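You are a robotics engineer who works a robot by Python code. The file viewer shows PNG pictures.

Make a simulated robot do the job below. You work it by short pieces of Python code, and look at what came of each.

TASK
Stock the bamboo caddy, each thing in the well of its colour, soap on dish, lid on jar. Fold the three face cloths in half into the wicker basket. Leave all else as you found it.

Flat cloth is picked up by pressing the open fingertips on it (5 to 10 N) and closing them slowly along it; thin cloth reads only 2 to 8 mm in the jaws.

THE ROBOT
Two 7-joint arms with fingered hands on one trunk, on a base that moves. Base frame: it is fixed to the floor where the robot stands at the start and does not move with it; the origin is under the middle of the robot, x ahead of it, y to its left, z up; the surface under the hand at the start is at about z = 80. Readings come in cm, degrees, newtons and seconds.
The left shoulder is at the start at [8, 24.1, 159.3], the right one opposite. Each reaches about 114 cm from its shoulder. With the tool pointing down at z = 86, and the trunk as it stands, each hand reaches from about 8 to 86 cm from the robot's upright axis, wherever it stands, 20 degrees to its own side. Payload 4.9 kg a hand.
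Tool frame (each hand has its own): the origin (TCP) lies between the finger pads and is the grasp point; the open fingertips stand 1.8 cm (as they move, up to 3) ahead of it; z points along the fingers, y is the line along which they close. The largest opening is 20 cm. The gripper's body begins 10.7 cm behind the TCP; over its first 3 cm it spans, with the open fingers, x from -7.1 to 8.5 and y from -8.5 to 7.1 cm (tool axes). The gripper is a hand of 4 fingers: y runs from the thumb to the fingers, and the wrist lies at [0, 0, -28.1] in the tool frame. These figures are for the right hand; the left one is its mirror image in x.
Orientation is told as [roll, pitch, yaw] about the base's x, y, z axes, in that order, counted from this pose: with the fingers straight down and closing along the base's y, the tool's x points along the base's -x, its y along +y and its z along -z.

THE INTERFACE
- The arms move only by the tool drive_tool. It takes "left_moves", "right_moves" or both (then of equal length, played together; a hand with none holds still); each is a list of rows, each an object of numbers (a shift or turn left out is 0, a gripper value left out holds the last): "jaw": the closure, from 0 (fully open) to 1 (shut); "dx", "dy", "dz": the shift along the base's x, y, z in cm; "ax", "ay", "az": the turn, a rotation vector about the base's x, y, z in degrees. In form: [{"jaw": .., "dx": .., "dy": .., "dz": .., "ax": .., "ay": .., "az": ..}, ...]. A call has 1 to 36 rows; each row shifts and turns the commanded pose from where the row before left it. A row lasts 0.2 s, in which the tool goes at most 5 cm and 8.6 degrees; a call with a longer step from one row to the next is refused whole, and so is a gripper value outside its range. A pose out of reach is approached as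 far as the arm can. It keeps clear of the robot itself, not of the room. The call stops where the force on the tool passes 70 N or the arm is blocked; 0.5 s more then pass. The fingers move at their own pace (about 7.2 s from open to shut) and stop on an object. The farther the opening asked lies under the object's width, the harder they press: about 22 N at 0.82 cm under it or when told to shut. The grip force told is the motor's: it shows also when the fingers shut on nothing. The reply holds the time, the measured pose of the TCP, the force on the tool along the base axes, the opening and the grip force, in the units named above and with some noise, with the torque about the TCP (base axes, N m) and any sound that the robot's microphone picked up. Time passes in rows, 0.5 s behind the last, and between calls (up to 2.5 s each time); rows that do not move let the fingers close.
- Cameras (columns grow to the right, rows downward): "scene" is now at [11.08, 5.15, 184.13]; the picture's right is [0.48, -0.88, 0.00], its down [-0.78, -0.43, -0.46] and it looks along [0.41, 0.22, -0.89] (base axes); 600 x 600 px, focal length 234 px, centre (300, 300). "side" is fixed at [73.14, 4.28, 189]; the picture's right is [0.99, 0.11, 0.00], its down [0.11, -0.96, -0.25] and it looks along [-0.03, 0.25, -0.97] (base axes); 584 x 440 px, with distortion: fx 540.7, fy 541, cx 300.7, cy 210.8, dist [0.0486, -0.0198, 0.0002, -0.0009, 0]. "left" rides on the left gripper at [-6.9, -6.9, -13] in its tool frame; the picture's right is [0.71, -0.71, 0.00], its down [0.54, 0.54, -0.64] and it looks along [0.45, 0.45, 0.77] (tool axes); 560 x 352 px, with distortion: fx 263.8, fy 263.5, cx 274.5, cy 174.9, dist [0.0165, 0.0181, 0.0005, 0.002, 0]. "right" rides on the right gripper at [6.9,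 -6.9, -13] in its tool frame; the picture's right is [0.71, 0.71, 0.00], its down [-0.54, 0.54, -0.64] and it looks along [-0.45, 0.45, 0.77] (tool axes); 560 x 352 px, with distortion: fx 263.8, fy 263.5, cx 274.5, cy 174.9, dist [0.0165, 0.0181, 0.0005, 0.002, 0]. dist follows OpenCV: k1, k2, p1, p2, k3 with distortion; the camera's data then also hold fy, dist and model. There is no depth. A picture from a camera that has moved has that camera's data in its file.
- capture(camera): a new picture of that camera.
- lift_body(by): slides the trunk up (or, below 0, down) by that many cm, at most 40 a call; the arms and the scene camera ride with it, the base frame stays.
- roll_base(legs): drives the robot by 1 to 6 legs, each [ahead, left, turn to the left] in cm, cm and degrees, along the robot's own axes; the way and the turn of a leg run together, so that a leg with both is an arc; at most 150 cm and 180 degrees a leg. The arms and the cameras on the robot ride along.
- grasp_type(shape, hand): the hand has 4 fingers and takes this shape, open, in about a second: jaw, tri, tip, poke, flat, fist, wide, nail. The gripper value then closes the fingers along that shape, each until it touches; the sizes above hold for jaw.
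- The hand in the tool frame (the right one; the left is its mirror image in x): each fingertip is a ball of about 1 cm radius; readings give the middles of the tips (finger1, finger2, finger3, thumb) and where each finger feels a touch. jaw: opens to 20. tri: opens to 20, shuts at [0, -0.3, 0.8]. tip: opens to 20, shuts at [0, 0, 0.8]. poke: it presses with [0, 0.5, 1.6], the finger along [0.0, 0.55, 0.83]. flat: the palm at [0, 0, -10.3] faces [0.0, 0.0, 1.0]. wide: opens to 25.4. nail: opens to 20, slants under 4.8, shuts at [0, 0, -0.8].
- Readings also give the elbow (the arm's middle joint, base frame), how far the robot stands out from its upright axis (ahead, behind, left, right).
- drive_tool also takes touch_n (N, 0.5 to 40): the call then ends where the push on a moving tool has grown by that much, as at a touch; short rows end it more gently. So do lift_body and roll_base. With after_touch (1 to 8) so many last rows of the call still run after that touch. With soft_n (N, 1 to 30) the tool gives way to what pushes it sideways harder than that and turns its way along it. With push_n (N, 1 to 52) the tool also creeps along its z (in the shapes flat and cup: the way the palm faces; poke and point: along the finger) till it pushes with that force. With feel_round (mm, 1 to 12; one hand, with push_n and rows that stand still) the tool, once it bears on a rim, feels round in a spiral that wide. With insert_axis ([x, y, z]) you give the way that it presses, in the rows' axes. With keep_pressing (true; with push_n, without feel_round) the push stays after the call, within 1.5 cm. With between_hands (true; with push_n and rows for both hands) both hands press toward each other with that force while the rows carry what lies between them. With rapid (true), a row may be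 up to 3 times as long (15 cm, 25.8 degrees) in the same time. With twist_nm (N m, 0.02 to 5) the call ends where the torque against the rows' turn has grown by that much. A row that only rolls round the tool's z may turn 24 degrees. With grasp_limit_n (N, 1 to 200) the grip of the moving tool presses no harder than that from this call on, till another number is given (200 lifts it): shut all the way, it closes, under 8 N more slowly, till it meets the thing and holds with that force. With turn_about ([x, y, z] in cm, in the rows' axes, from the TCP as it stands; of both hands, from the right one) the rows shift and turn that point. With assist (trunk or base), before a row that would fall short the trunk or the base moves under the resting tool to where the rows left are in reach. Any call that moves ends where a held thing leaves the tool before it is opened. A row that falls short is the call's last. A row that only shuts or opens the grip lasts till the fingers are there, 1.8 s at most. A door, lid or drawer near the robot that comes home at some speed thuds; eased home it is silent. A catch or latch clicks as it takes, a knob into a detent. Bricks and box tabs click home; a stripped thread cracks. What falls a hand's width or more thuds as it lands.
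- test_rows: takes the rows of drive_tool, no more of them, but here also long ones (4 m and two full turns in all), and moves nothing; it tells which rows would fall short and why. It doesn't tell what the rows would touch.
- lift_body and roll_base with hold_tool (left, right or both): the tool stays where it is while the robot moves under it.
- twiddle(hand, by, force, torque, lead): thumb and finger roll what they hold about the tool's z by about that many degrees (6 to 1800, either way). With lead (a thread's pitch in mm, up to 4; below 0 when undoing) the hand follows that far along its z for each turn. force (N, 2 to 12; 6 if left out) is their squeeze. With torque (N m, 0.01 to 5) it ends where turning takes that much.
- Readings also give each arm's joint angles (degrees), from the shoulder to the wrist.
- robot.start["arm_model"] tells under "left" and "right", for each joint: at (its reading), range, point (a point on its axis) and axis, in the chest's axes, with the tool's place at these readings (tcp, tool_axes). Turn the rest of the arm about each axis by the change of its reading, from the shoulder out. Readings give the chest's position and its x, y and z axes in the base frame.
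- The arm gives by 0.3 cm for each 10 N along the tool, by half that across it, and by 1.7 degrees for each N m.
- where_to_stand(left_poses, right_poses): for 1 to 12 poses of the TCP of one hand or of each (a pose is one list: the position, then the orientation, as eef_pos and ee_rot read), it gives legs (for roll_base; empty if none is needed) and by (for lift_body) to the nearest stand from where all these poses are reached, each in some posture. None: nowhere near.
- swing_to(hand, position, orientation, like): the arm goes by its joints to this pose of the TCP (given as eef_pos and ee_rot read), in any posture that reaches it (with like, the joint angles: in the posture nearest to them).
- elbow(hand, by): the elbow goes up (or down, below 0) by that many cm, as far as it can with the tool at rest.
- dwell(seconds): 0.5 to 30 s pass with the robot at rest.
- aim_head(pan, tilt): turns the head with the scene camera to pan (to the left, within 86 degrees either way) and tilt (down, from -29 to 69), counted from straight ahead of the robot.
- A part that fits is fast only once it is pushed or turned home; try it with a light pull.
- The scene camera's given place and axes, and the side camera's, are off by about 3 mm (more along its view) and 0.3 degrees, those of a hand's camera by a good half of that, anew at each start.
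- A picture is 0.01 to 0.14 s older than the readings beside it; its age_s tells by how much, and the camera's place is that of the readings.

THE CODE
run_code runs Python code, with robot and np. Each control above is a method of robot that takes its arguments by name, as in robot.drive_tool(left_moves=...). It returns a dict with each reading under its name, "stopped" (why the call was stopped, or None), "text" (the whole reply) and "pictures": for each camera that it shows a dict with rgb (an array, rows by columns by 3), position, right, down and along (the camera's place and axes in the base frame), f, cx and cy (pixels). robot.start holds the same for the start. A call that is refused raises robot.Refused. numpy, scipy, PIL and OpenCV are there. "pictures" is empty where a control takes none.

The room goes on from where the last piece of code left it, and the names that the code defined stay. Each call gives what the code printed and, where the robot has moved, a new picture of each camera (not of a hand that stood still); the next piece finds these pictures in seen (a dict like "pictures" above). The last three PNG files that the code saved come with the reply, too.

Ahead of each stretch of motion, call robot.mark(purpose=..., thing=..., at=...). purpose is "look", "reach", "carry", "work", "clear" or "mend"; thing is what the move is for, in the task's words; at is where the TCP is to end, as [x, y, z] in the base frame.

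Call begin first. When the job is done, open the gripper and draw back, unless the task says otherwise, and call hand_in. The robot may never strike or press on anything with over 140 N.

Request:
begin()

```text
The code runs in /workdir/runs/start0.
time_s: 0.0
left_eef_pos: [44.51, 38.42, 99.44]
left_ee_rot: [-0.4, -0.1, 0.1]
left_contact_force: [0.0, 0.0, 0.0]
left_wrist_torque: [0.0, 0.0, 0.0]
left_grip_width: 20.0
left_finger_force: 0.1
left_shape: jaw
left_fingertips: [[-11.01, -0.04, 0.77], [-0.04, 10.94, 0.85], [10.95, 0.0, 0.81], [-0.03, -11.06, 0.8]]
left_joint angles: [-76.3, -43.1, 64.2, 123.1, 37.9, -97.9, 116.6]
left_elbow: [4.7, 53.4, 125.4]
right_eef_pos: [58.6, -2.49, 100.67]
right_ee_rot: [0.1, 0.0, -0.1]
right_contact_force: [0.0, 0.0, 0.0]
right_wrist_torque: [0.0, 0.0, 0.0]
right_grip_width: 20.0
right_finger_force: 0.0
right_shape: jaw
right_fingertips: [[10.91, -0.06, 0.78], [-0.02, 10.89, 0.79], [-10.84, 0.0, 0.81], [0.09, -11.05, 0.83]]
right_joint angles: [36.7, 42.4, -90.2, 101.6, 42.7, -97.5, -28.6]
right_elbow: [34.7, -38.8, 126.2]
trunk travel left (down, up): [-61.0, 23.0]
robot x, y, heading: [-0.04, -0.57, -0.1]
stands out: [71.0, 30.0, 64.0, 46.0]
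chest position: [2.06, 1.74, 159.37]
chest axes: [[0.9999, -0.0003, -0.0129], [0.0001, 0.9999, -0.0109], [0.0129, 0.0109, 0.9999]]
head pan, tilt: [28.8, 61.5]
at 0 s; pictures: scene, right, left, side
```

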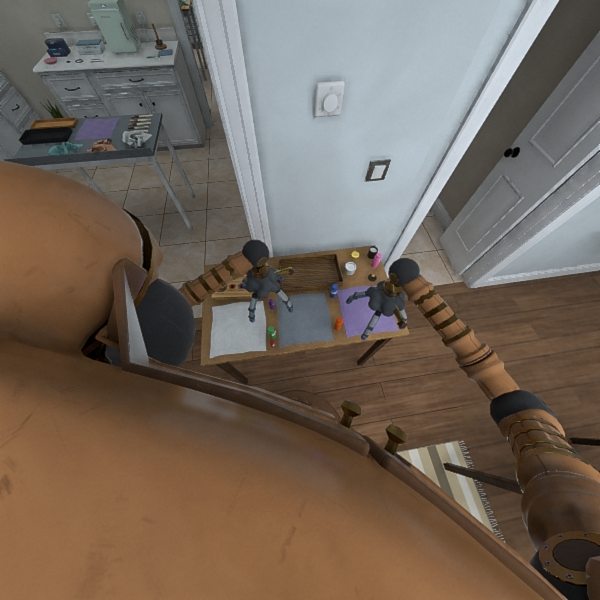

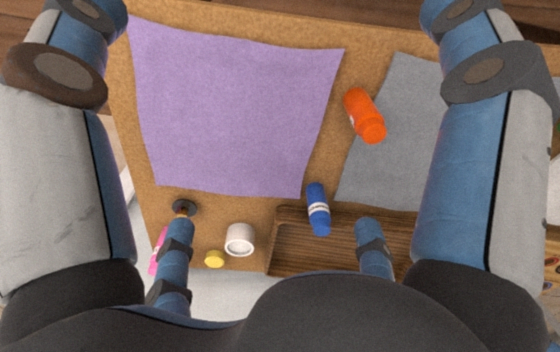

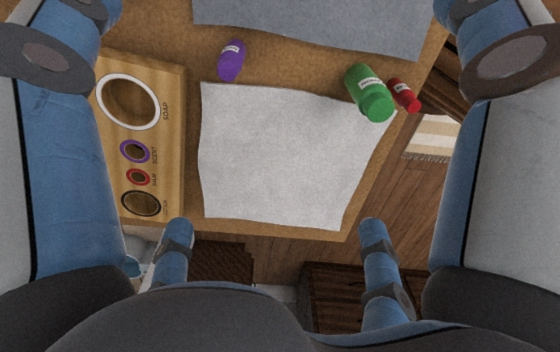

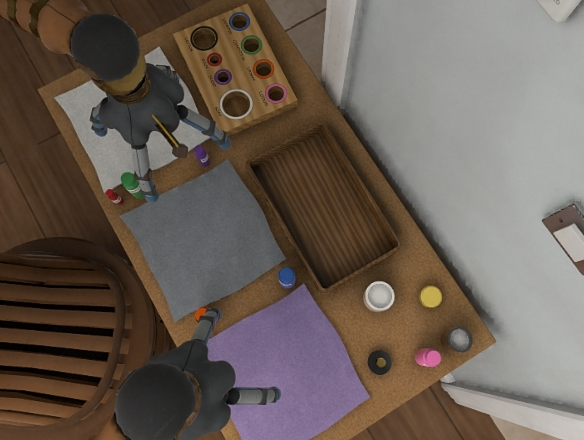

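```python
from PIL import Image
import cv2, pickle
S=robot.start
print(S.keys())
for k,v in S['pictures'].items():
    print(k,{a:(b if a!='rgb' else b.shape) for a,b in v.items()})
def zoom(pic,box,s,name):
    im=Image.fromarray(pic['rgb'] if isinstance(pic,dict) else pic).crop(box)
    im=im.resize((int(im.width*s),int(im.height*s)),Image.BICUBIC); im.save(name)
P=S['pictures']
zoom(P['side'],(0,0,584,440),2.4,'a.png')
zoom(P['side'],(150,0,330,180),6,'b.png')
zoom(P['scene'],(190,220,430,380),5,'c.png')
```

```text
dict_keys(['stopped', 'text', 'time_s', 'left_eef_pos', 'left_ee_rot', 'left_contact_force', 'left_wrist_torque', 'left_grip_width', 'left_finger_force', 'left_shape', 'left_fingertips', 'left_joint angles', 'left_elbow', 'right_eef_pos', 'right_ee_rot', 'right_contact_force', 'right_wrist_torque', 'right_grip_width', 'right_finger_force', 'right_shape', 'right_fingertips', 'right_joint angles', 'right_elbow', 'trunk travel left (down, up)', 'robot x, y, heading', 'stands out', 'chest position', 'chest axes', 'head pan, tilt', 'pictures', 'arm_model'])
scene {'position': array([ 11.08,   5.15, 184.13]), 'right': array([ 0.4824, -0.876 ,  0.0033]), 'down': array([-0.7756, -0.4288, -0.4633]), 'along': array([ 0.4072,  0.2209, -0.8862]), 'f': 234.0, 'cx': 300.0, 'cy': 300.0, 'age_s': 0.029, 'rgb': (600, 600, 3)}
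right {'position': array([ 51.78,  -9.41, 113.58]), 'right': array([-7.061e-01,  7.081e-01,  1.000e-04]), 'down': array([0.5419, 0.5403, 0.6437]), 'along': array([ 0.4558,  0.4546, -0.7652]), 'f': 263.8, 'cx': 274.5, 'cy': 174.9, 'fy': 263.5, 'dist': array([0.0165, 0.0181, 0.0005, 0.002 , 0.    ]), 'model': 'radial', 'age_s': 0.033, 'rgb': (352, 560, 3)}
left {'position': array([ 51.43,  31.6 , 112.52]), 'right': array([-0.7045, -0.7097,  0.0033]), 'down': array([-0.5457,  0.5447,  0.6367]), 'along': array([-0.4537,  0.4468, -0.7711]), 'f': 263.8, 'cx': 274.5, 'cy': 174.9, 'fy': 263.5, 'dist': array([0.0165, 0.0181, 0.0005, 0.002 , 0.    ]), 'model': 'radial', 'age_s': 0.053, 'rgb': (352, 560, 3)}
side {'position': array([ 73.14,   4.28, 189.  ]), 'right': array([0.9939, 0.1105, 0.    ]), 'down': array([ 0.107 , -0.9619, -0.2515]), 'along': array([-0.0278,  0.2499, -0.9679]), 'f': 540.7, 'cx': 300.7, 'cy': 210.8, 'fy': 541.0, 'dist': array([ 0.0486, -0.0198,  0.0002, -0.0009,  0.    ]), 'model': 'radial', 'age_s': 0.029, 'rgb': (440, 584, 3)}
at 0 s; pictures: a.png, b.png, c.png
```

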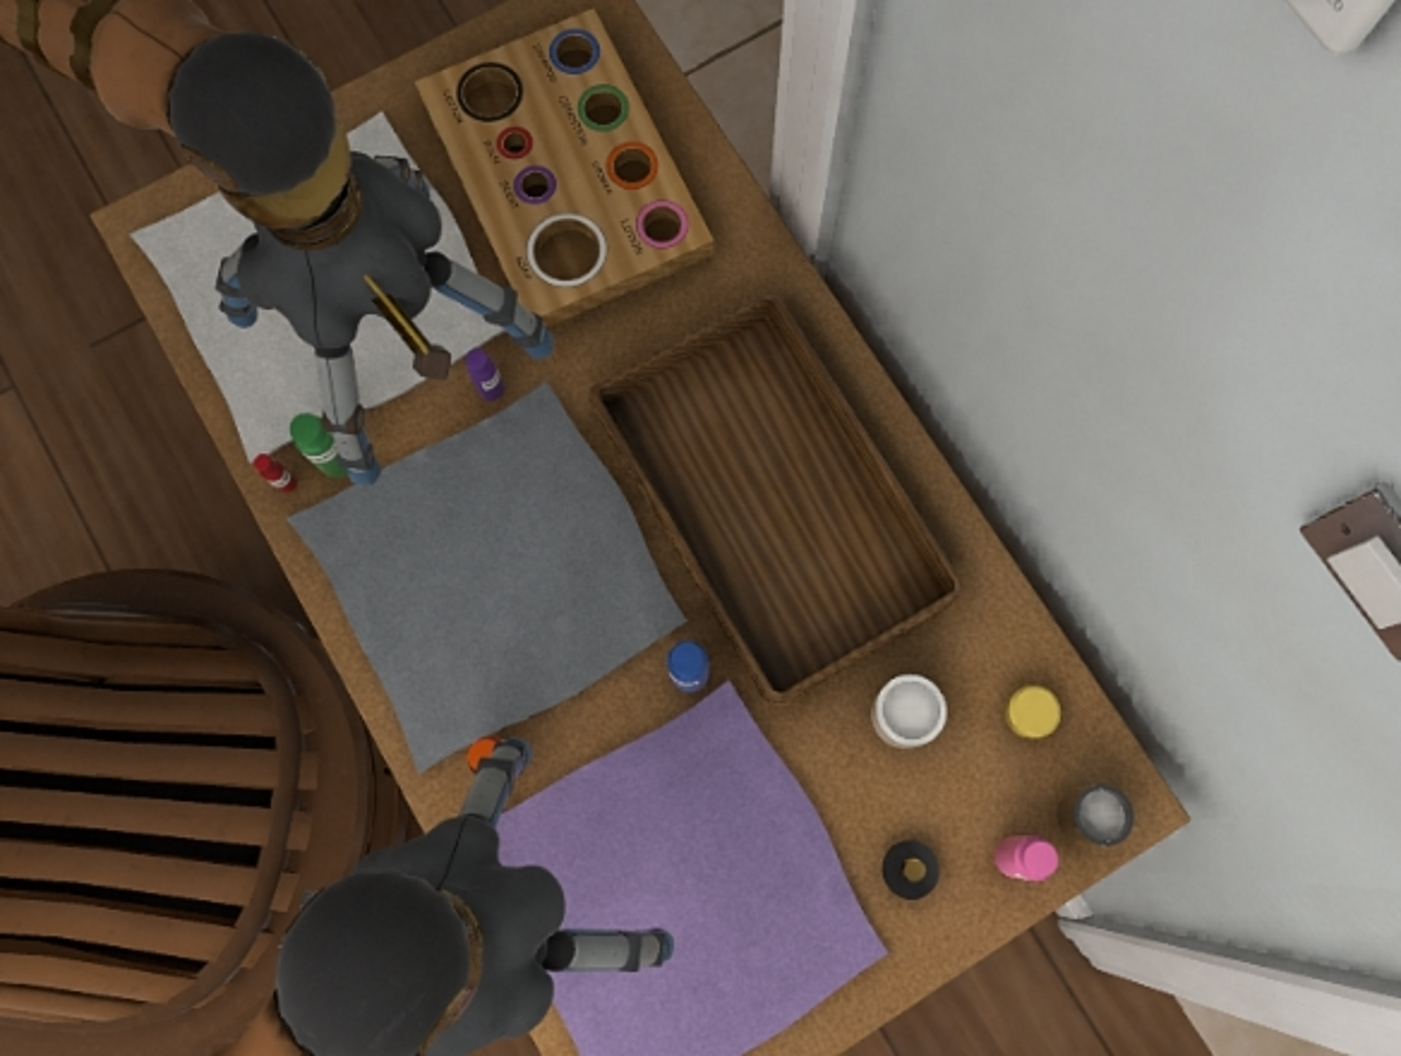

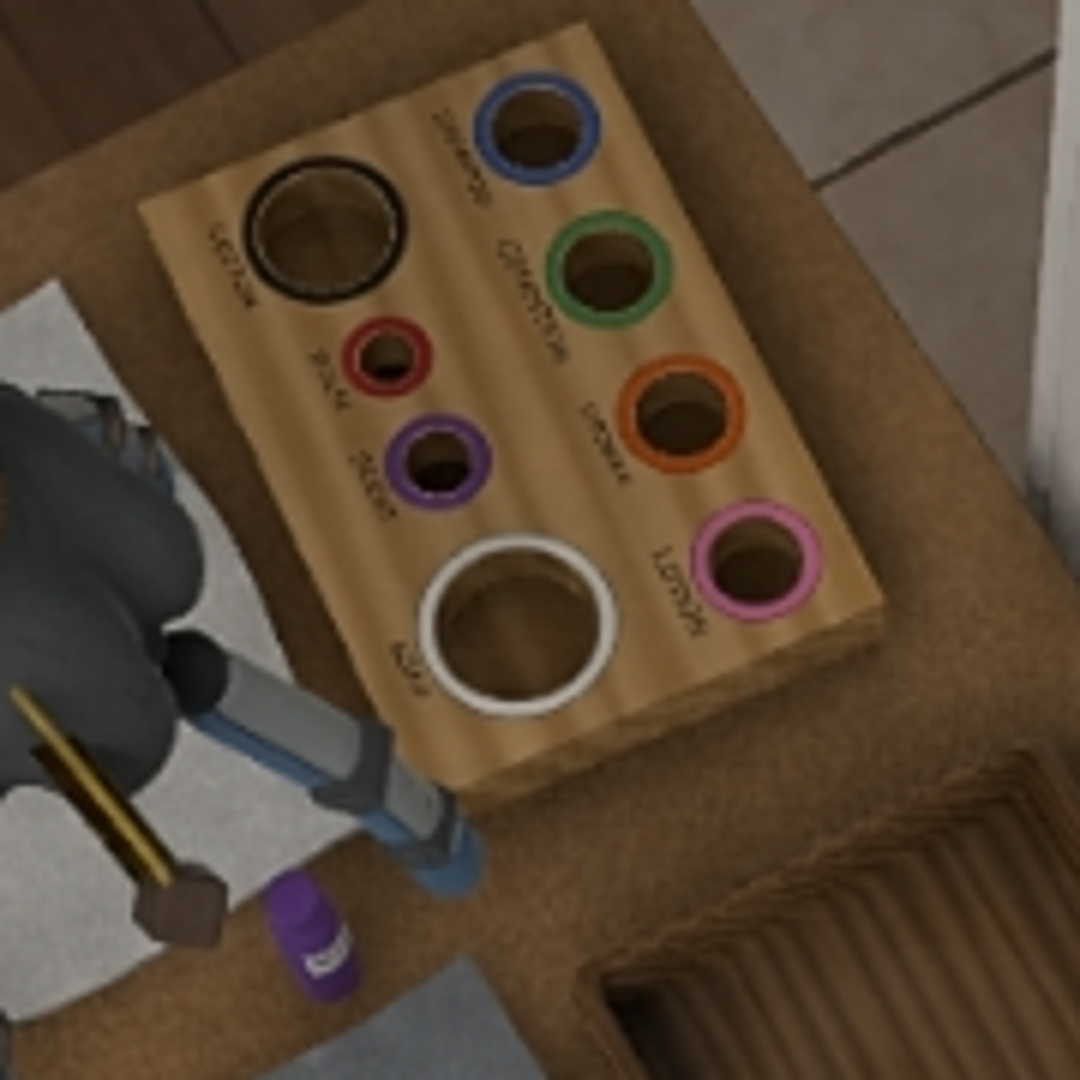

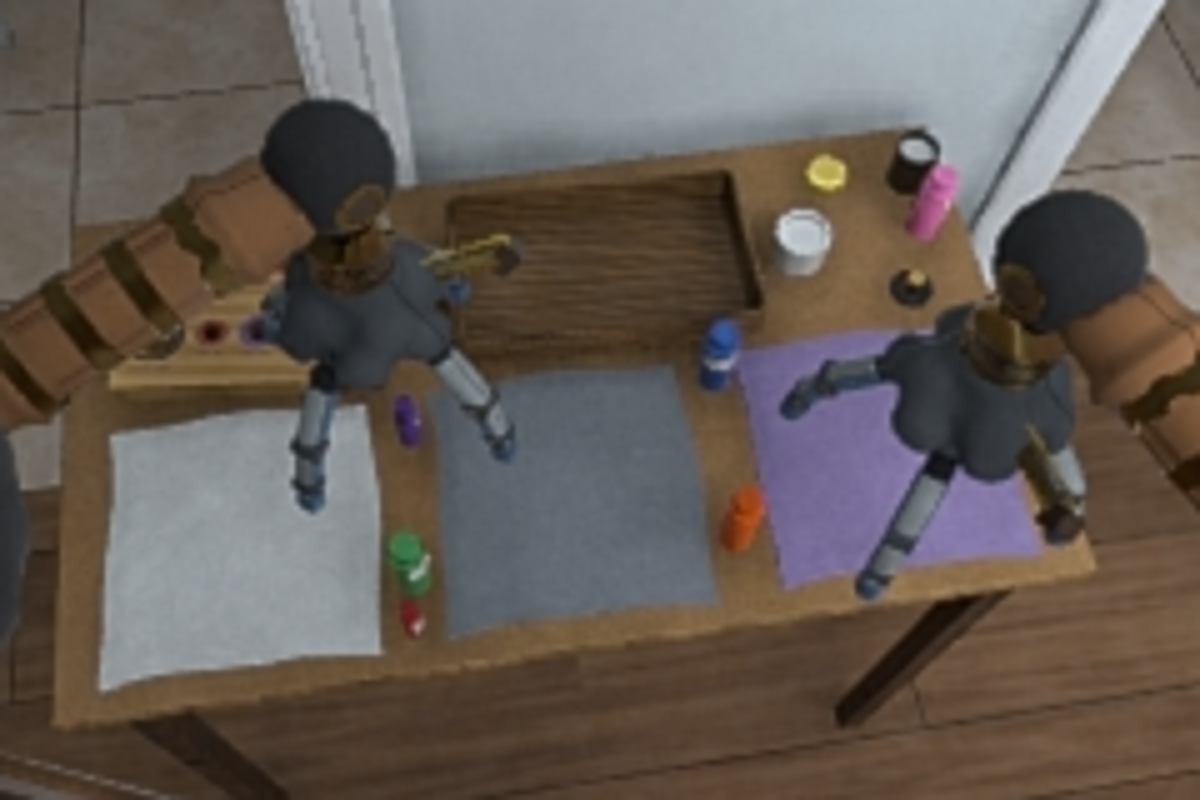

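```python
from scipy.spatial.transform import Rotation as Rot
from scipy.optimize import least_squares
from PIL import ImageDraw
np.set_printoptions(precision=2,suppress=True,linewidth=150)
def KD(c):
    K=np.array([[c['f'],0,c['cx']],[0,c.get('fy',c['f']),c['cy']],[0,0,1.]])
    return K,np.array(c.get('dist',np.zeros(5)),float)
def RM(c): return np.array([c['right'],c['down'],c['along']],float)
def proj(c,X):
    X=np.atleast_2d(np.array(X,float)); K,D=KD(c)
    Y=(X-np.array(c['position']))@RM(c).T
    x=Y[:,0]/Y[:,2]; y=Y[:,1]/Y[:,2]; r=x*x+y*y
    k=1+D[0]*r+D[1]*r*r+D[4]*r**3
    xd=x*k+2*D[2]*x*y+D[3]*(r+2*x*x); yd=y*k+D[2]*(r+2*y*y)+2*D[3]*x*y
    return np.c_[K[0,0]*xd+K[0,2],K[1,1]*yd+K[1,2]]
def ray(c,uv):
    K,D=KD(c); p=cv2.undistortPoints(np.array(uv,float).reshape(-1,1,2),K,D).reshape(-1,2)
    d=np.c_[p,np.ones(len(p))]@RM(c); return d/np.linalg.norm(d,axis=1)[:,None]
def onz(c,uv,z):
    d=ray(c,uv); o=np.array(c['position']); r=o+d*((z-o[2])/d[:,2])[:,None]
    return r[0] if len(r)==1 else r
def tri(*obs):
    A=np.zeros((3,3));b=np.zeros(3)
    for c,uv in obs:
        d=ray(c,uv)[0]; M=np.eye(3)-np.outer(d,d); A+=M; b+=M@np.array(c['position'])
    X=np.linalg.solve(A,b)
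    return X,[np.round(proj(c,X)[0]-np.array(uv),1) for c,uv in obs]
def cap(cam,n=4):
    ims=[]
    for i in range(n):
        r=robot.capture(camera=cam); c=r['pictures'][cam]; ims.append(c['rgb'].astype(float))
    c=dict(c); c['rgb']=np.clip(np.mean(ims,0),0,255).astype(np.uint8); return c
def zoomg(c,box,s,name=None,pts=None,step=10,gain=1.0,polys=None):
    # pixel centre convention: integer = pixel centre
    x0,y0,x1,y1=box
    a=np.clip(c['rgb'].astype(float)*gain,0,255).astype(np.uint8)
    im=Image.fromarray(a).crop(box); im=im.resize((int(im.width*s),int(im.height*s)),Image.BICUBIC)
    d=ImageDraw.Draw(im)
    f=lambda u,v:((u-x0+.5)*s,(v-y0+.5)*s)
    if step:
        for u in range((x0//step+1)*step,x1,step):
            X=f(u,0)[0]; d.line([X,0,X,6],fill=(255,255,0)); d.text((X-8,7),str(u),fill=(255,255,0))
        for v in range((y0//step+1)*step,y1,step):
            Y=f(0,v)[1]; d.line([0,Y,6,Y],fill=(255,255,0)); d.text((8,Y-5),str(v),fill=(255,255,0))
    if pts is not None:
        for u,v in pts:
            X,Y=f(u,v); d.ellipse([X-2,Y-2,X+2,Y+2],fill=(0,255,255))
    if polys is not None:
        for p in polys: d.line([f(u,v) for u,v in p],fill=(0,255,255),width=1)
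    if name: im.save(name)
    return im
C0={k:cap(k,6) for k in ['scene','side','left','right']}
zoomg(C0['left'],(80,0,460,260),3.6,'a.png',step=20,gain=1.3)
zoomg(C0['right'],(100,0,460,300),3.6,'b.png',step=20)
zoomg(C0['side'],(340,260,500,400),8,'c.png',gain=1.3)
print(robot.start['arm_model'])
```

```text
{'left': {'at': [-76.27, -43.1, 64.23, 123.09, 37.89, -97.93, 116.61], 'range': [[-107.0, 107.0], [-66.0, 124.0], [-147.0, 147.0], [2.0, 147.0], [-164.0, 164.0], [-115.0, 115.0], [-172.0, 172.0]], 'point': [[5.79, 22.23, 11.24], [5.94, 22.35, 0.21], [3.89, 31.36, -9.52], [3.05, 52.01, -33.4], [16.34, 48.28, -34.49], [41.11, 35.83, -30.1], [41.31, 35.93, -37.1]], 'axis': [[-0.0129, -0.0109, 0.9999], [-0.9713, -0.2373, -0.0152], [0.1528, -0.6716, 0.7249], [-0.2582, -0.7352, -0.6267], [-0.8826, 0.4434, -0.1564], [-0.4451, -0.8951, -0.0258], [-0.0283, -0.0147, 0.9995]], 'slides': [False, False, False, False, False, False, False], 'tcp': [41.91, 36.25, -58.16], 'tool_axes': [[-0.9996, -0.0025, -0.0283], [-0.0029, 0.9999, 0.0147], [0.0283, 0.0147, -0.9995]]}, 'right': {'at': [36.69, 42.42, -90.16, 101.63, 42.7, -97.47, -28.59], 'range': [[-107.0, 107.0], [-66.0, 124.0], [-147.0, 147.0], [2.0, 147.0], [-164.0, 164.0], [-115.0, 115.0], [-172.0, 172.0]], 'point': [[5.8, -25.95, 10.71], [5.94, -25.83, -0.32], [13.33, -31.13, -10.19], [33.03, -40.17, -33.15], [42.0, -29.66, -33.98], [55.26, -5.34, -29.41], [55.44, -5.18, -36.4]], 'axis': [[0.0129, 0.0109, -0.9999], [-0.5973, -0.8018, -0.0165], [0.5505, -0.3949, -0.7356], [0.5849, -0.4463, 0.6773], [0.4725, 0.8662, 0.1627], [0.8769, -0.4805, 0.0112], [0.0257, 0.0235, -0.9994]], 'slides': [False, False, False, False, False, False, False], 'tcp': [55.98, -4.68, -57.46], 'tool_axes': [[-0.9997, 0.0024, -0.0256], [0.0018, 0.9997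, 0.0236], [0.0257, 0.0235, -0.9994]]}}
at 0 s; pictures: a.png, b.png, c.png
```

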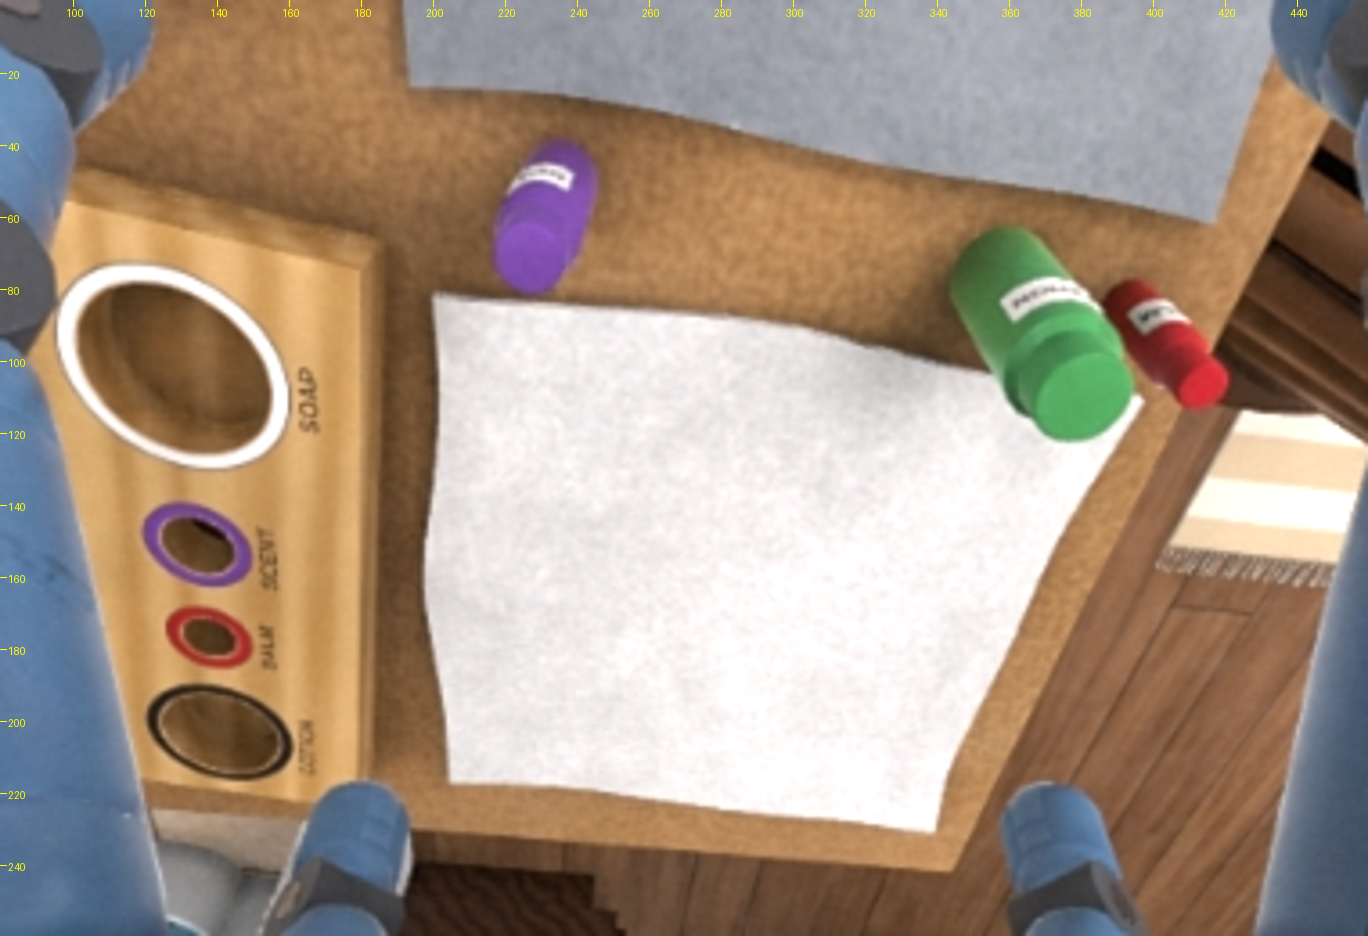

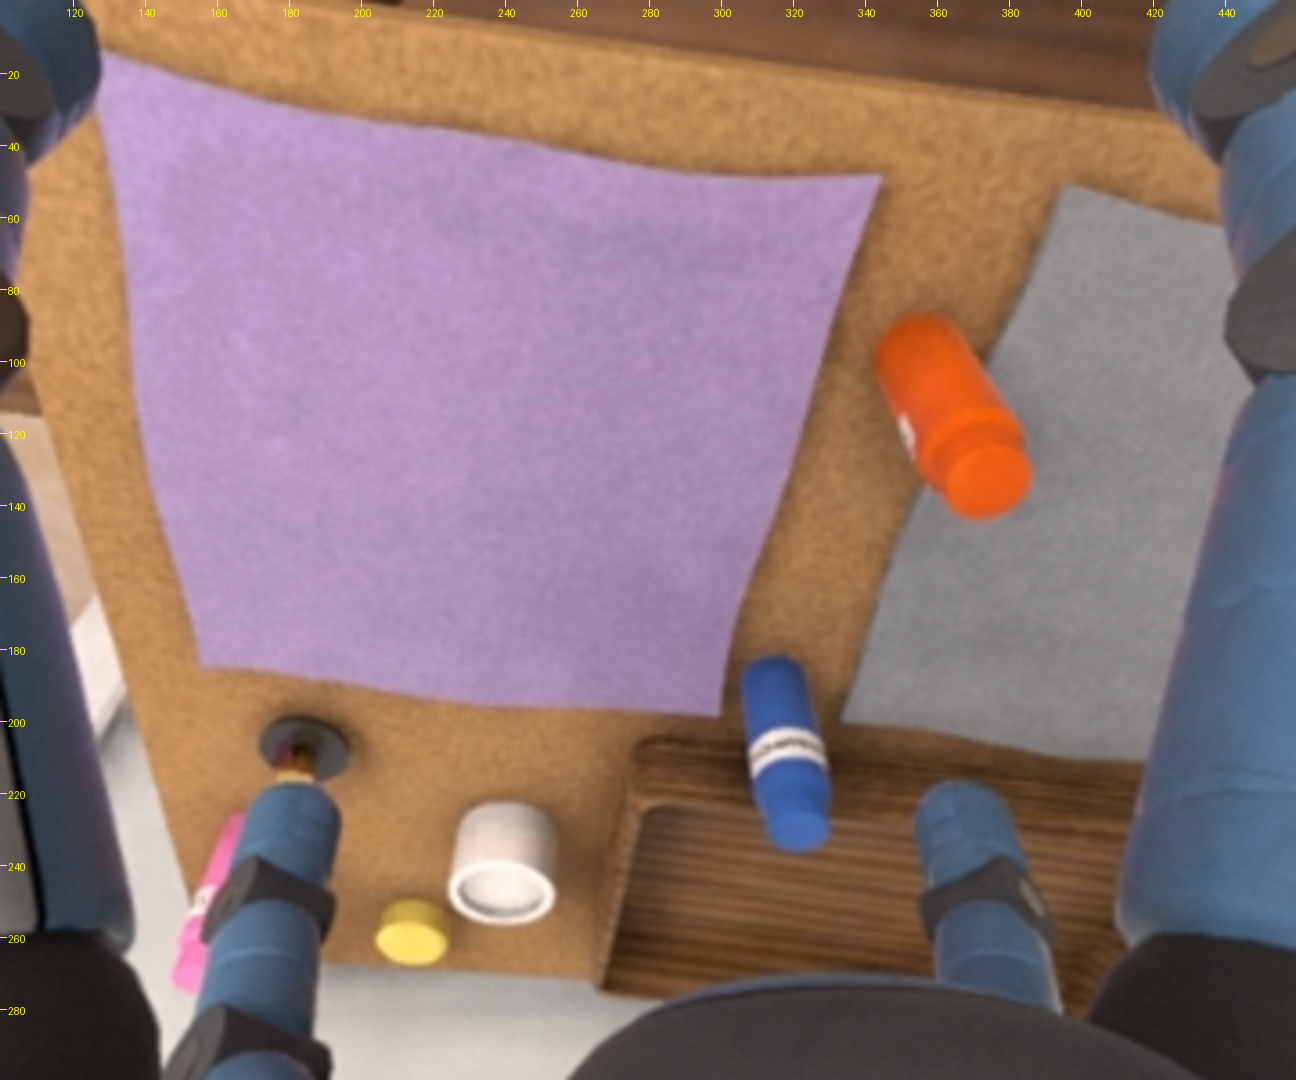

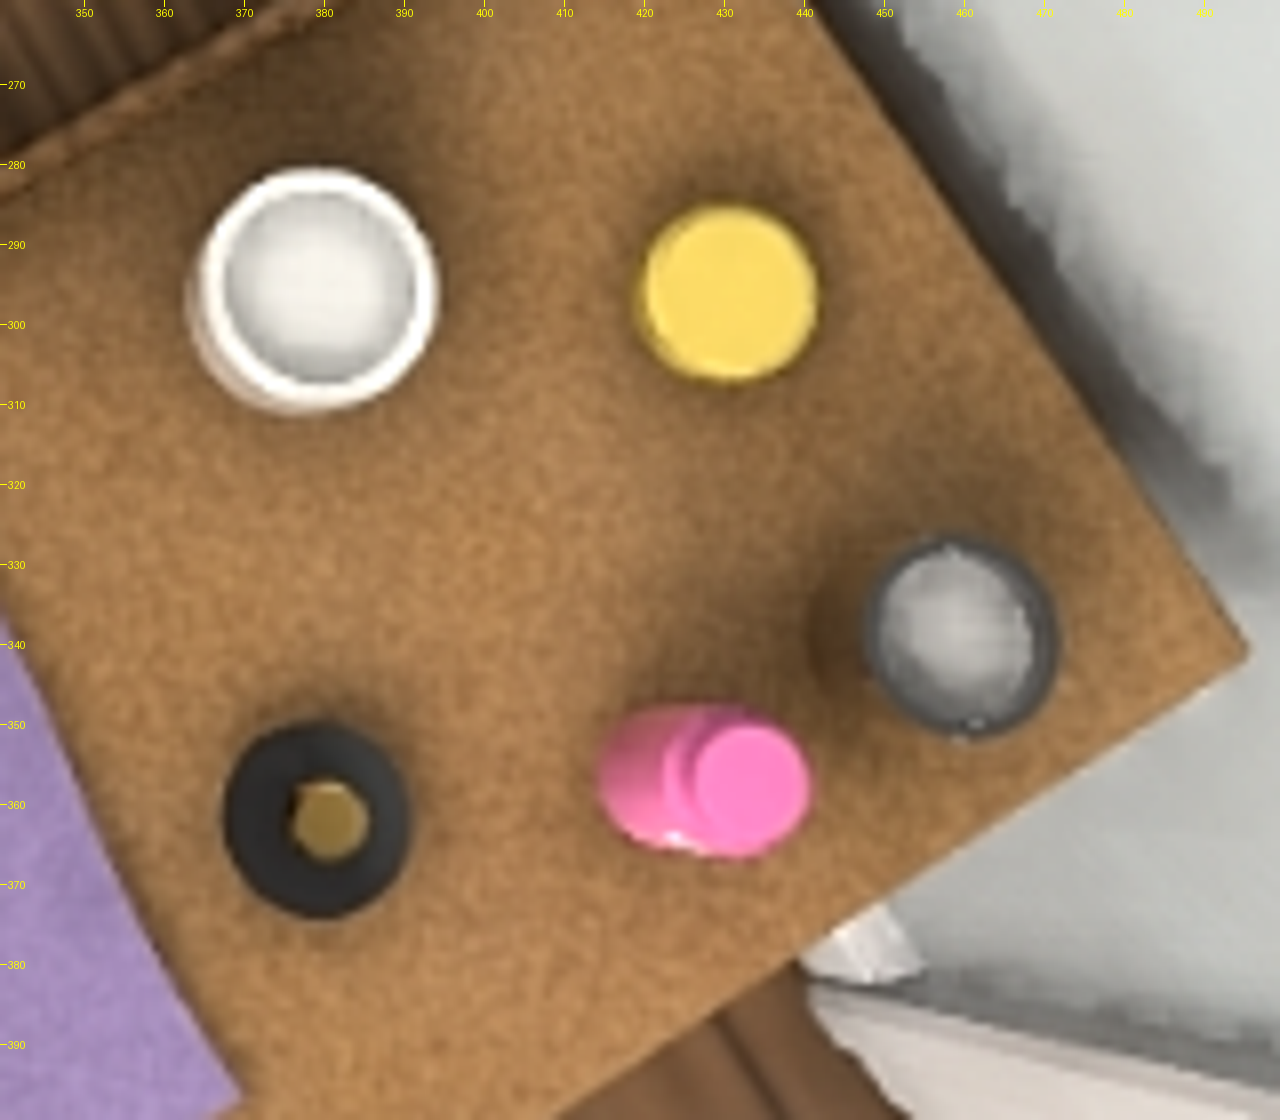

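```python
zoomg(C0['side'],(30,30,260,240),5.5,'a.png',gain=1.3)
zoomg(C0['side'],(160,110,410,340),5,'b.png',gain=1.3)
zoomg(C0['scene'],(310,235,400,340),11,'c.png',gain=1.3)
```

```text
at 0 s; pictures: a.png, b.png, c.png
```

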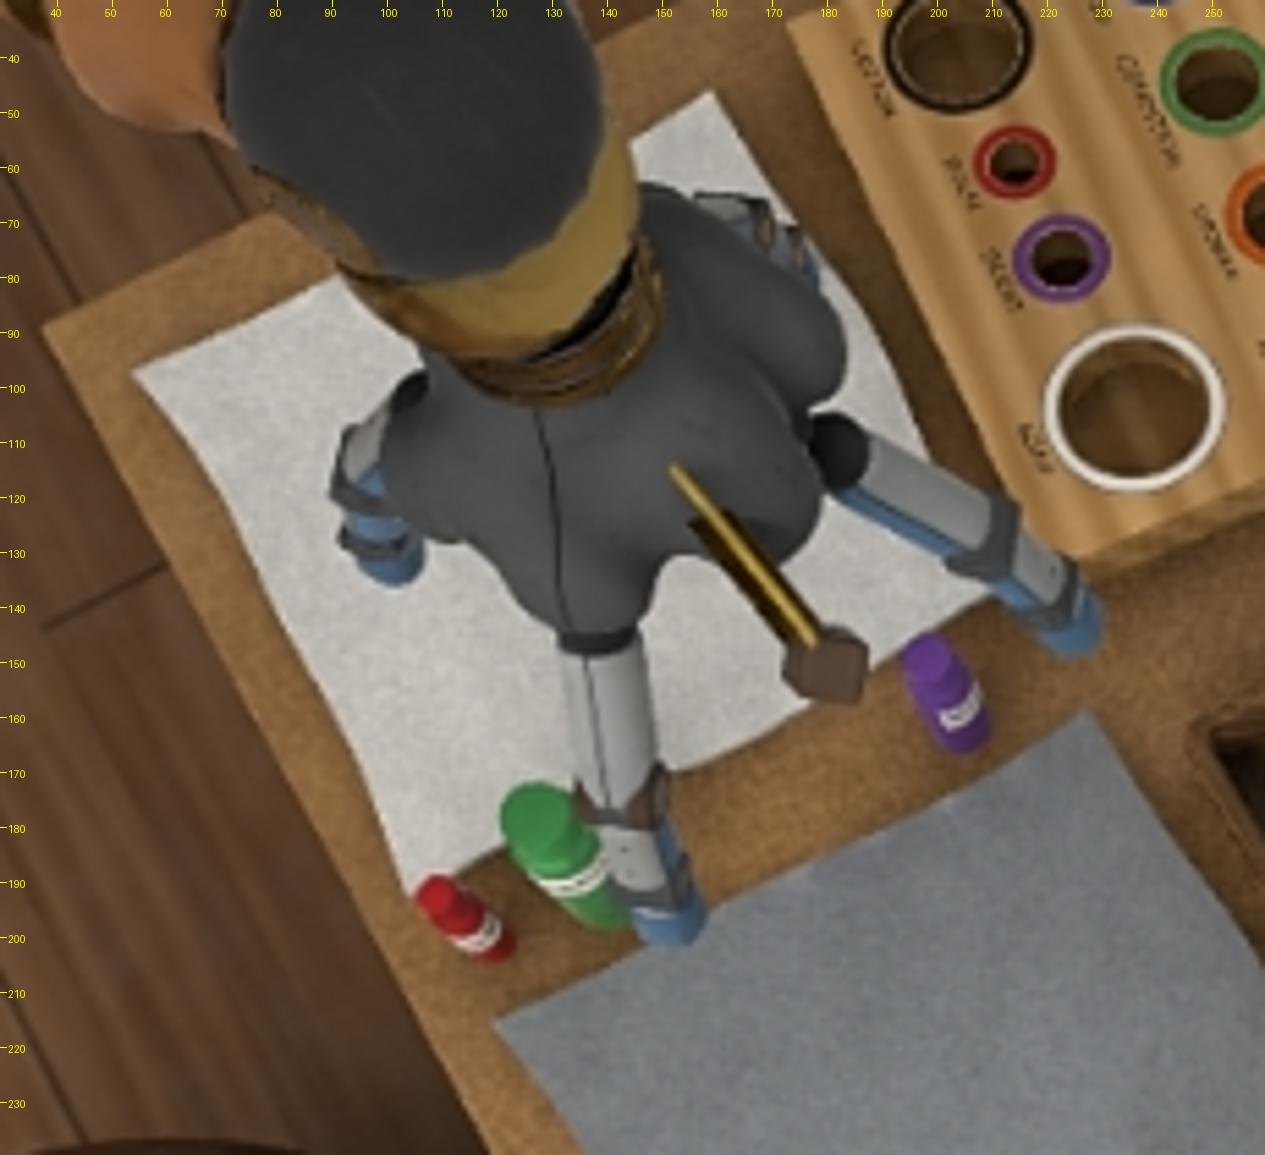

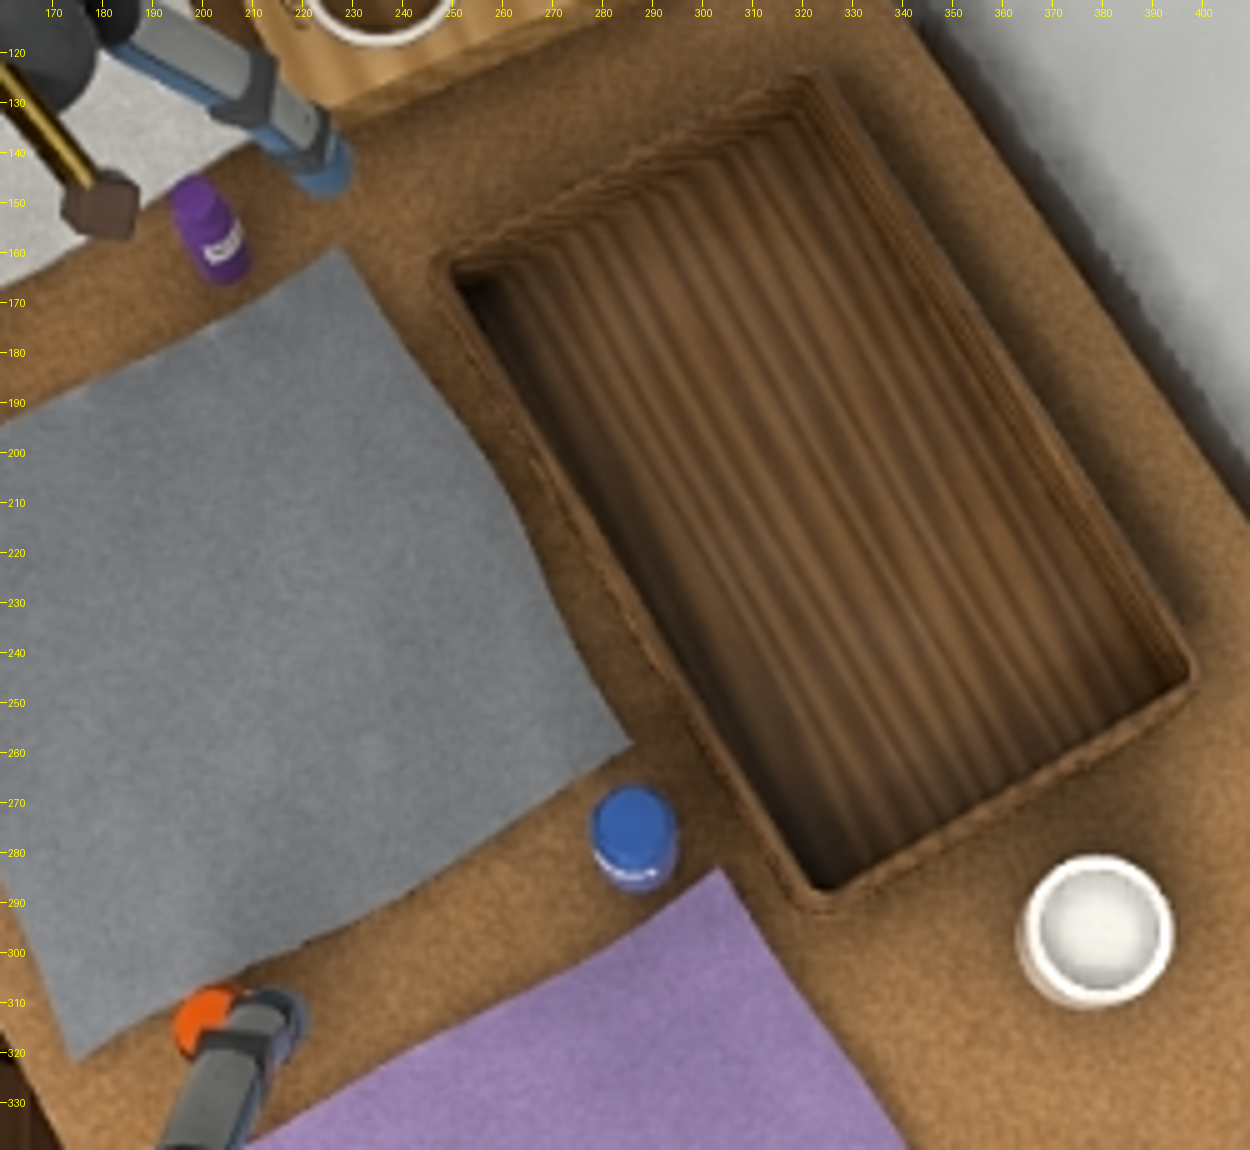

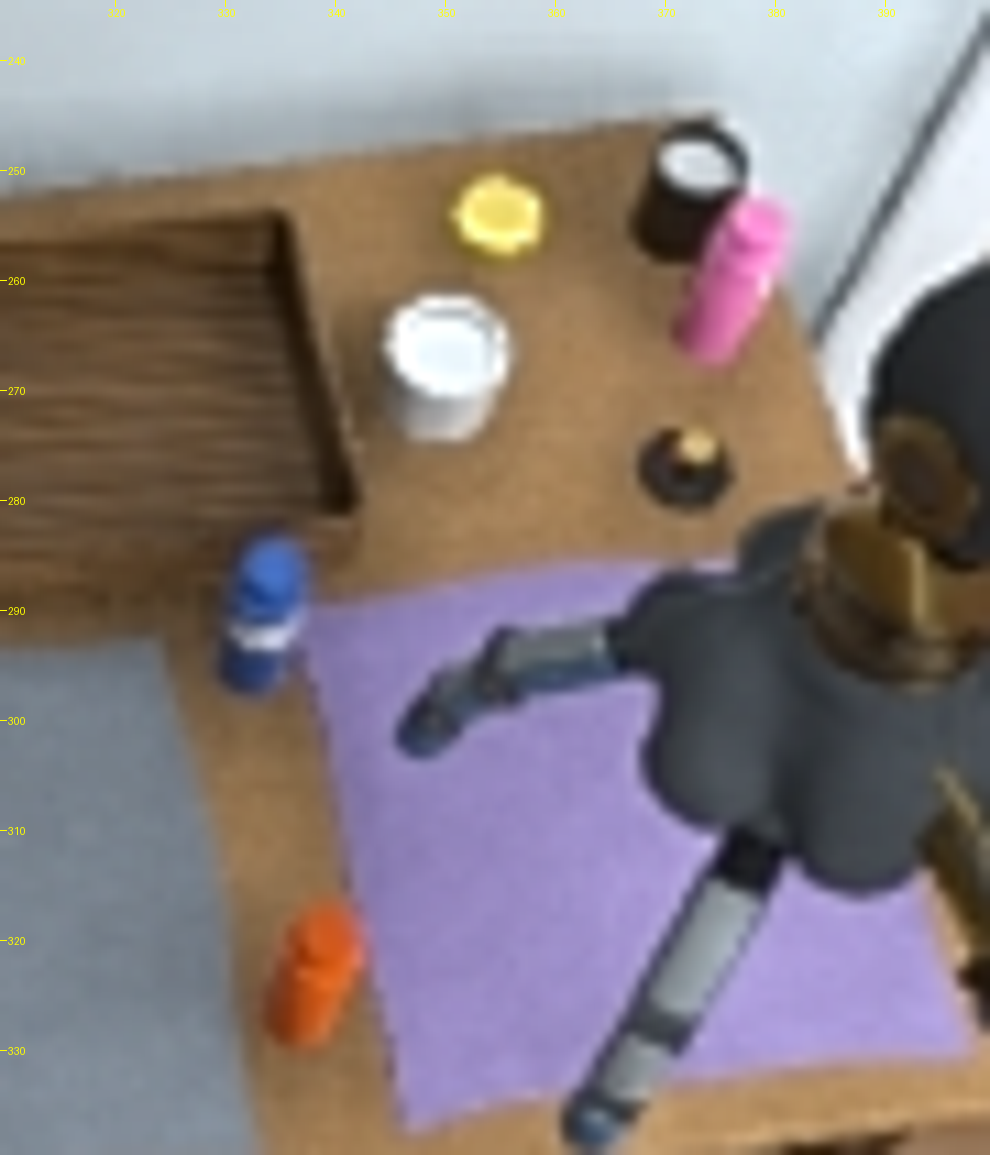

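```python
def px(box,s): return lambda X,Y:(X/s+box[0]-.5,Y/s+box[1]-.5)
L=px((80,0),3.6); Rr=px((100,0),3.6); S1=px((30,30),5.5); S2=px((160,110),5); S3=px((340,260),8); Sc=px((310,235),11)
Sc0=px((190,220),5)
obs={
'wh_fr':[('left',L(434,293)),('scene',Sc0(365,405))],
'wh_nr':[('left',L(1144,401)),('side',S1(410,897)),('scene',Sc0(381,654))],
'wh_nl':[('left',L(935,832)),('side',S1(132,372)),('scene',Sc0(99,690))],
'wh_fl':[('left',L(449,782)),('side',S1(711,90)),('scene',Sc0(111,435))],
'gr_fl':[('left',L(409,86)),('side',S1(1088,710))],
'gr_nl':[('left',L(1215,223)),('side',S1(494,1022)),('scene',Sc0(449,637))],
'gr_fr':[('right',Rr(842,721)),('side',S2(634,743)),('scene',Sc(160,640))],
'gr_nr':[('right',Rr(1065,184)),('side',S2(74,1063)),('scene',Sc0(716,603))],
'pu_fl':[('right',Rr(719,716)),('side',S2(719,866))],
'pu_nl':[('right',Rr(881,175)),('scene',Sc(405,1133))],
'pu_fr':[('right',Rr(202,666)),('side',S3(243,1098))],
'pu_nr':[('right',Rr(98,49)),('scene',Sc(975,1052))],
'tb_nl':[('left',L(950,871)),('side',S1(42,328))],
'tb_fr':[('side',S3(1250,652)),('scene',Sc(718,112))],
'purple':[('left',L(530,256)),('side',S1(928,656))],
'green':[('left',L(1082,394)),('side',S1(537,818)),('scene',Sc0(406,545))],
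'red':[('left',L(1201,383)),('side',S1(436,894))],
'blue':[('right',Rr(798,830)),('side',S2(633,822)),('scene',Sc(274,560))],
'orange':[('right',Rr(988,482)),('side',S2(208,1025)),('scene',Sc(330,925))],
'pink':[('side',S3(752,786)),('scene',Sc(762,218))],
'dish':[('right',Rr(502,894)),('side',S3(319,289)),('scene',Sc(447,345))],
'soap':[('right',Rr(412,941)),('side',S3(731,293)),('scene',Sc(499,207))],
'jar':[('side',S3(962,638)),('scene',Sc(700,160))],
'knob':[('side',S3(331,821)),('scene',Sc(698,444))],
'lid':[('right',Rr(304,750)),('side',S3(318,818)),('scene',Sc(685,468))],
'w_white':[('left',L(175,368)),('side',S1(1134,408))],
'w_purple':[('left',L(197,544)),('side',S1(1062,258))],
'w_red':[('left',L(209,636)),('side',S1(1014,162))],
'w_black':[('left',L(220,731)),('side',S1(958,47))],
}
for k,v in obs.items():
    X,e=tri(*[(C0[c],uv) for c,uv in v]); print(k,X,e)
def adj(c,p):
    c=dict(c); R=Rot.from_rotvec(np.radians(p[3:])).as_matrix()
    c['position']=np.array(c['position'])+p[:3]
    for k in ['right','down','along']: c[k]=R@np.array(c[k])
    return c
cams=['scene','side','left','right']; names=list(obs)
def res(x):
    r=[];cc={c:adj(C0[c],x[6*i:6*i+6]) for i,c in enumerate(cams)}
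    for i,c in enumerate(cams):
        s=1 if i<2 else .55
        r+=list(x[6*i:6*i+3]/(.3*s))+list(x[6*i+3:6*i+6]/(.3*s))
    for j,n in enumerate(names):
        X=x[25+3*j:28+3*j]
        for c,uv in obs[n]: r+=list((proj(cc[c],X)[0]-uv)/.5)
        if n[:3] in('wh_','gr_','pu_'): r.append((X[2]-x[24]-.2)/.15)
        if n[:3]=='tb_': r.append((X[2]-x[24])/.05)
    return np.array(r)
x0=np.r_[np.zeros(24),80,np.concatenate([tri(*[(C0[c],uv) for c,uv in obs[n]])[0] for n in names])]
so=least_squares(res,x0,loss='soft_l1'); x=so.x
print(x[:24].reshape(4,6),x[24],np.std(so.fun))
PT={n:x[25+3*j:28+3*j] for j,n in enumerate(names)}
for n in names: print(n,PT[n])
CA={c:adj(C0[c],x[6*i:6*i+6]) for i,c in enumerate(cams)}
ADJ={c:x[6*i:6*i+6].copy() for i,c in enumerate(cams)}
```

```text
wh_fr [49.48 46.92 79.94] [array([-2.8,  2.9]), array([0.7, 0.7])]
wh_nr [29.02 31.62 80.75] [array([-2.6,  2.9]), array([-0.4, -0.1]), array([1.1, 0.2])]
wh_nl [14.07 51.64 80.61] [array([-1.8,  1.8]), array([ 0. , -0.1]), array([0.9, 0.8])]
wh_fl [34.35 66.92 80.17] [array([-1.3,  1.5]), array([ 0.7, -0.4]), array([0.5, 0.9])]
gr_fl [53.46 41.4  81.6 ] [array([-1.1,  1.1]), array([-0.2,  0.8])]
gr_nl [33.25 27.09 81.14] [array([-2.6,  3.7]), array([-0.2, -0. ]), array([1. , 0.1])]
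gr_fr [68.35 22.22 80.16] [array([0.7, 0.5]), array([ 0.7, -0. ]), array([0.2, 0.3])]
gr_nr [47.95  7.45 79.64] [array([1.9, 0.5]), array([ 1.4, -1.1]), array([0.7, 0.6])]
pu_fl [72.3  17.5  80.25] [array([0.9, 0. ]), array([0.5, 0.6])]
pu_nl [52.23  2.77 79.57] [array([-0.1,  0.9]), array([0.1, 0.2])]
pu_fr [87.08 -2.43 80.54] [array([0.4, 0.1]), array([0.1, 0.3])]
pu_nr [ 64.97 -16.14  84.23] [array([-0.5, -0.3]), array([-0.1, -0. ])]
tb_nl [ 9.53 53.38 79.51] [array([-0.7,  0.4]), array([-0.3,  0.7])]
tb_fr [110.42  10.69  80.66] [array([ 0. , -0.5]), array([0.2, 0.1])]
purple [48.9  40.1  89.08] [array([-1.8,  2. ]), array([-0.2,  1.2])]
green [36.47 32.69 89.55] [array([-2.6,  3.7]), array([0. , 0.1]), array([0.8, 0.3])]
red [32.77 30.02 87.12] [array([-0.4,  2.5]), array([0.8, 1. ])]
blue [69.19 17.96 89.  ] [array([1.2, 1.5]), array([ 1.6, -0.7]), array([0.4, 0.9])]
orange [54.76  8.86 89.15] [array([1.8, 2. ]), array([ 1.5, -0.2]), array([0.4, 0.8])]
pink [96.45  6.11 90.04] [array([ 0.1, -1.1]), array([0.4, 0.1])]
dish [87.23 16.51 83.94] [array([0.7, 0.8]), array([ 1. , -0.8]), array([0.5, 0.6])]
soap [97.65 17.79 81.75] [array([0.4, 1.4]), array([ 1.5, -0.7]), array([0.3, 1. ])]
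jar [102.05  10.02  85.96] [array([ 0.1, -1.1]), array([0.4, 0.2])]
knob [88.26  4.26 83.52] [array([ 0.1, -0.8]), array([0.3, 0.1])]
lid [88.49  4.19 80.84] [array([0.9, 1. ]), array([ 0.8, -0.1]), array([0.3, 0.5])]
w_white [53.94 53.28 83.01] [array([0.3, 2.5]), array([0.8, 1.2])]
w_purple [50.16 59.65 82.53] [array([0.8, 1.5]), array([0.8, 0.7])]
w_red [47.65 63.67 82.41] [array([0.9, 1.2]), array([0.9, 0.5])]
w_black [44.66 68.52 82.37] [array([0.9, 0.9]), array([0.8, 0.3])]
[[ 0.11 -0.14 -0.36 -0.24 -0.02 -0.03]
 [ 0.1  -0.04  0.05 -0.12 -0.05  0.01]
 [-0.01  0.17 -0.1   0.19 -0.    0.11]
 [-0.06 -0.08  0.28 -0.01  0.01 -0.12]] 80.29781398064937 0.4440749424393939
wh_fr [49.45 46.38 80.49]
wh_nr [29.09 31.41 80.5 ]
wh_nl [14.25 51.31 80.55]
wh_fl [34.56 66.28 80.51]
gr_fl [53.48 41.82 80.5 ]
gr_nl [33.22 26.89 80.59]
gr_fr [68.37 21.87 80.48]
gr_nr [48.09  6.92 80.43]
pu_fl [72.4  17.3  80.49]
pu_nl [52.1   2.38 80.5 ]
pu_fr [87.29 -2.61 80.55]
pu_nr [ 66.68 -17.13  80.5 ]
tb_nl [10.37 52.9  80.29]
tb_fr [110.76  10.34  80.3 ]
purple [48.71 40.65 87.46]
green [36.52 32.54 89.25]
red [32.56 30.06 86.43]
blue [69.13 17.54 89.21]
orange [54.75  8.52 89.31]
pink [96.79  5.7  89.47]
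dish [87.2  16.1  84.16]
soap [97.56 17.38 81.83]
jar [102.43   9.62  85.34]
knob [88.54  3.86 83.  ]
lid [88.54  3.87 80.92]
w_white [54.03 53.08 83.28]
w_purple [50.31 59.13 83.18]
w_red [47.87 63.03 83.15]
w_black [44.92 67.79 83.13]
at 0 s; pictures: none, as the robot has not moved
```

```python
TH=np.radians(36.3); EU=np.array([np.cos(TH),np.sin(TH),0]); EV=np.array([-np.sin(TH),np.cos(TH),0]); EZ=np.array([0,0,1.])
def T(u,v,z): return u*EU+v*EV+z*EZ
def UV(X): X=np.array(X,float); return np.array([X@EU,X@EV,X[...,2]]).T
for n in names: print(n,UV(PT[n]))
def ortho(c,z,u0,u1,v0,v1,s,name=None,gain=1.3,grid=1,circles=(),polys=()):
    # picture: up=+u, left=+v
    H=int((u1-u0)*s);W=int((v1-v0)*s)
    uu=u1-(np.arange(H)+.5)/s; vv=v1-(np.arange(W)+.5)/s
    U,V=np.meshgrid(uu,vv,indexing='ij')
    X=U[...,None]*EU+V[...,None]*EV+z*EZ
    p=proj(c,X.reshape(-1,3)).reshape(H,W,2).astype(np.float32)
    a=cv2.remap(c['rgb'],p[...,0],p[...,1],cv2.INTER_CUBIC)
    im=Image.fromarray(np.clip(a*float(gain),0,255).astype(np.uint8)); d=ImageDraw.Draw(im)
    f=lambda u,v:((v1-v)*s,(u1-u)*s)
    if grid:
        for u in np.arange(np.ceil(u0/grid)*grid,u1,grid):
            d.line([0,f(u,0)[1],8,f(u,0)[1]],fill=(255,255,0)); d.text((10,f(u,0)[1]-5),'%g'%u,fill=(255,255,0))
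        for v in np.arange(np.ceil(v0/grid)*grid,v1,grid):
            d.line([f(0,v)[0],0,f(0,v)[0],8],fill=(255,255,0)); d.text((f(0,v)[0]-6,10),'%g'%v,fill=(255,255,0))
    for u,v,r in circles:
        X,Y=f(u,v); d.ellipse([X-r*s,Y-r*s,X+r*s,Y+r*s],outline=(0,255,255)); d.ellipse([X-1,Y-1,X+1,Y+1],fill=(0,255,255))
    for p in polys: d.line([f(u,v) for u,v in p],fill=(0,255,255))
    if name: im.save(name)
    return im
ortho(CA['side'],80.3,36,100,-60,40,14,'a.png',grid=5)
ortho(CA['side'],83.15,68,92,4,34,40,'b.png',grid=1)
ortho(CA['left'],83.15,68,92,4,34,40,'c.png',grid=1,gain=1.1)
```

```text
wh_fr [67.31  8.11 80.49]
wh_nr [42.04  8.09 80.5 ]
wh_nl [41.86 32.91 80.55]
wh_fl [67.09 32.96 80.51]
gr_fl [67.86  2.04 80.5 ]
gr_nl [42.69  2.   80.59]
gr_fr [ 68.05 -22.84  80.48]
gr_nr [ 42.86 -22.89  80.43]
pu_fl [ 68.59 -28.92  80.49]
pu_nl [ 43.4  -28.93  80.5 ]
pu_fr [ 68.8  -53.78  80.55]
pu_nr [ 43.6  -53.28  80.5 ]
tb_nl [39.67 36.5  80.29]
tb_fr [ 95.38 -57.24  80.3 ]
purple [63.32  3.93 87.46]
green [48.7   4.61 89.25]
red [44.04  4.96 86.43]
blue [ 66.1  -26.79  89.21]
orange [ 49.17 -25.55  89.31]
pink [ 81.38 -52.71  89.47]
dish [ 79.81 -38.65  84.16]
soap [ 88.92 -43.75  81.83]
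jar [ 88.25 -52.89  85.34]
knob [ 73.64 -49.31  83.  ]
lid [ 73.64 -49.3   80.92]
w_white [74.96 10.79 83.28]
w_purple [75.56 17.87 83.18]
w_red [75.89 22.46 83.15]
w_black [76.34 28.04 83.13]
at 0 s; pictures: a.png, b.png, c.png
```

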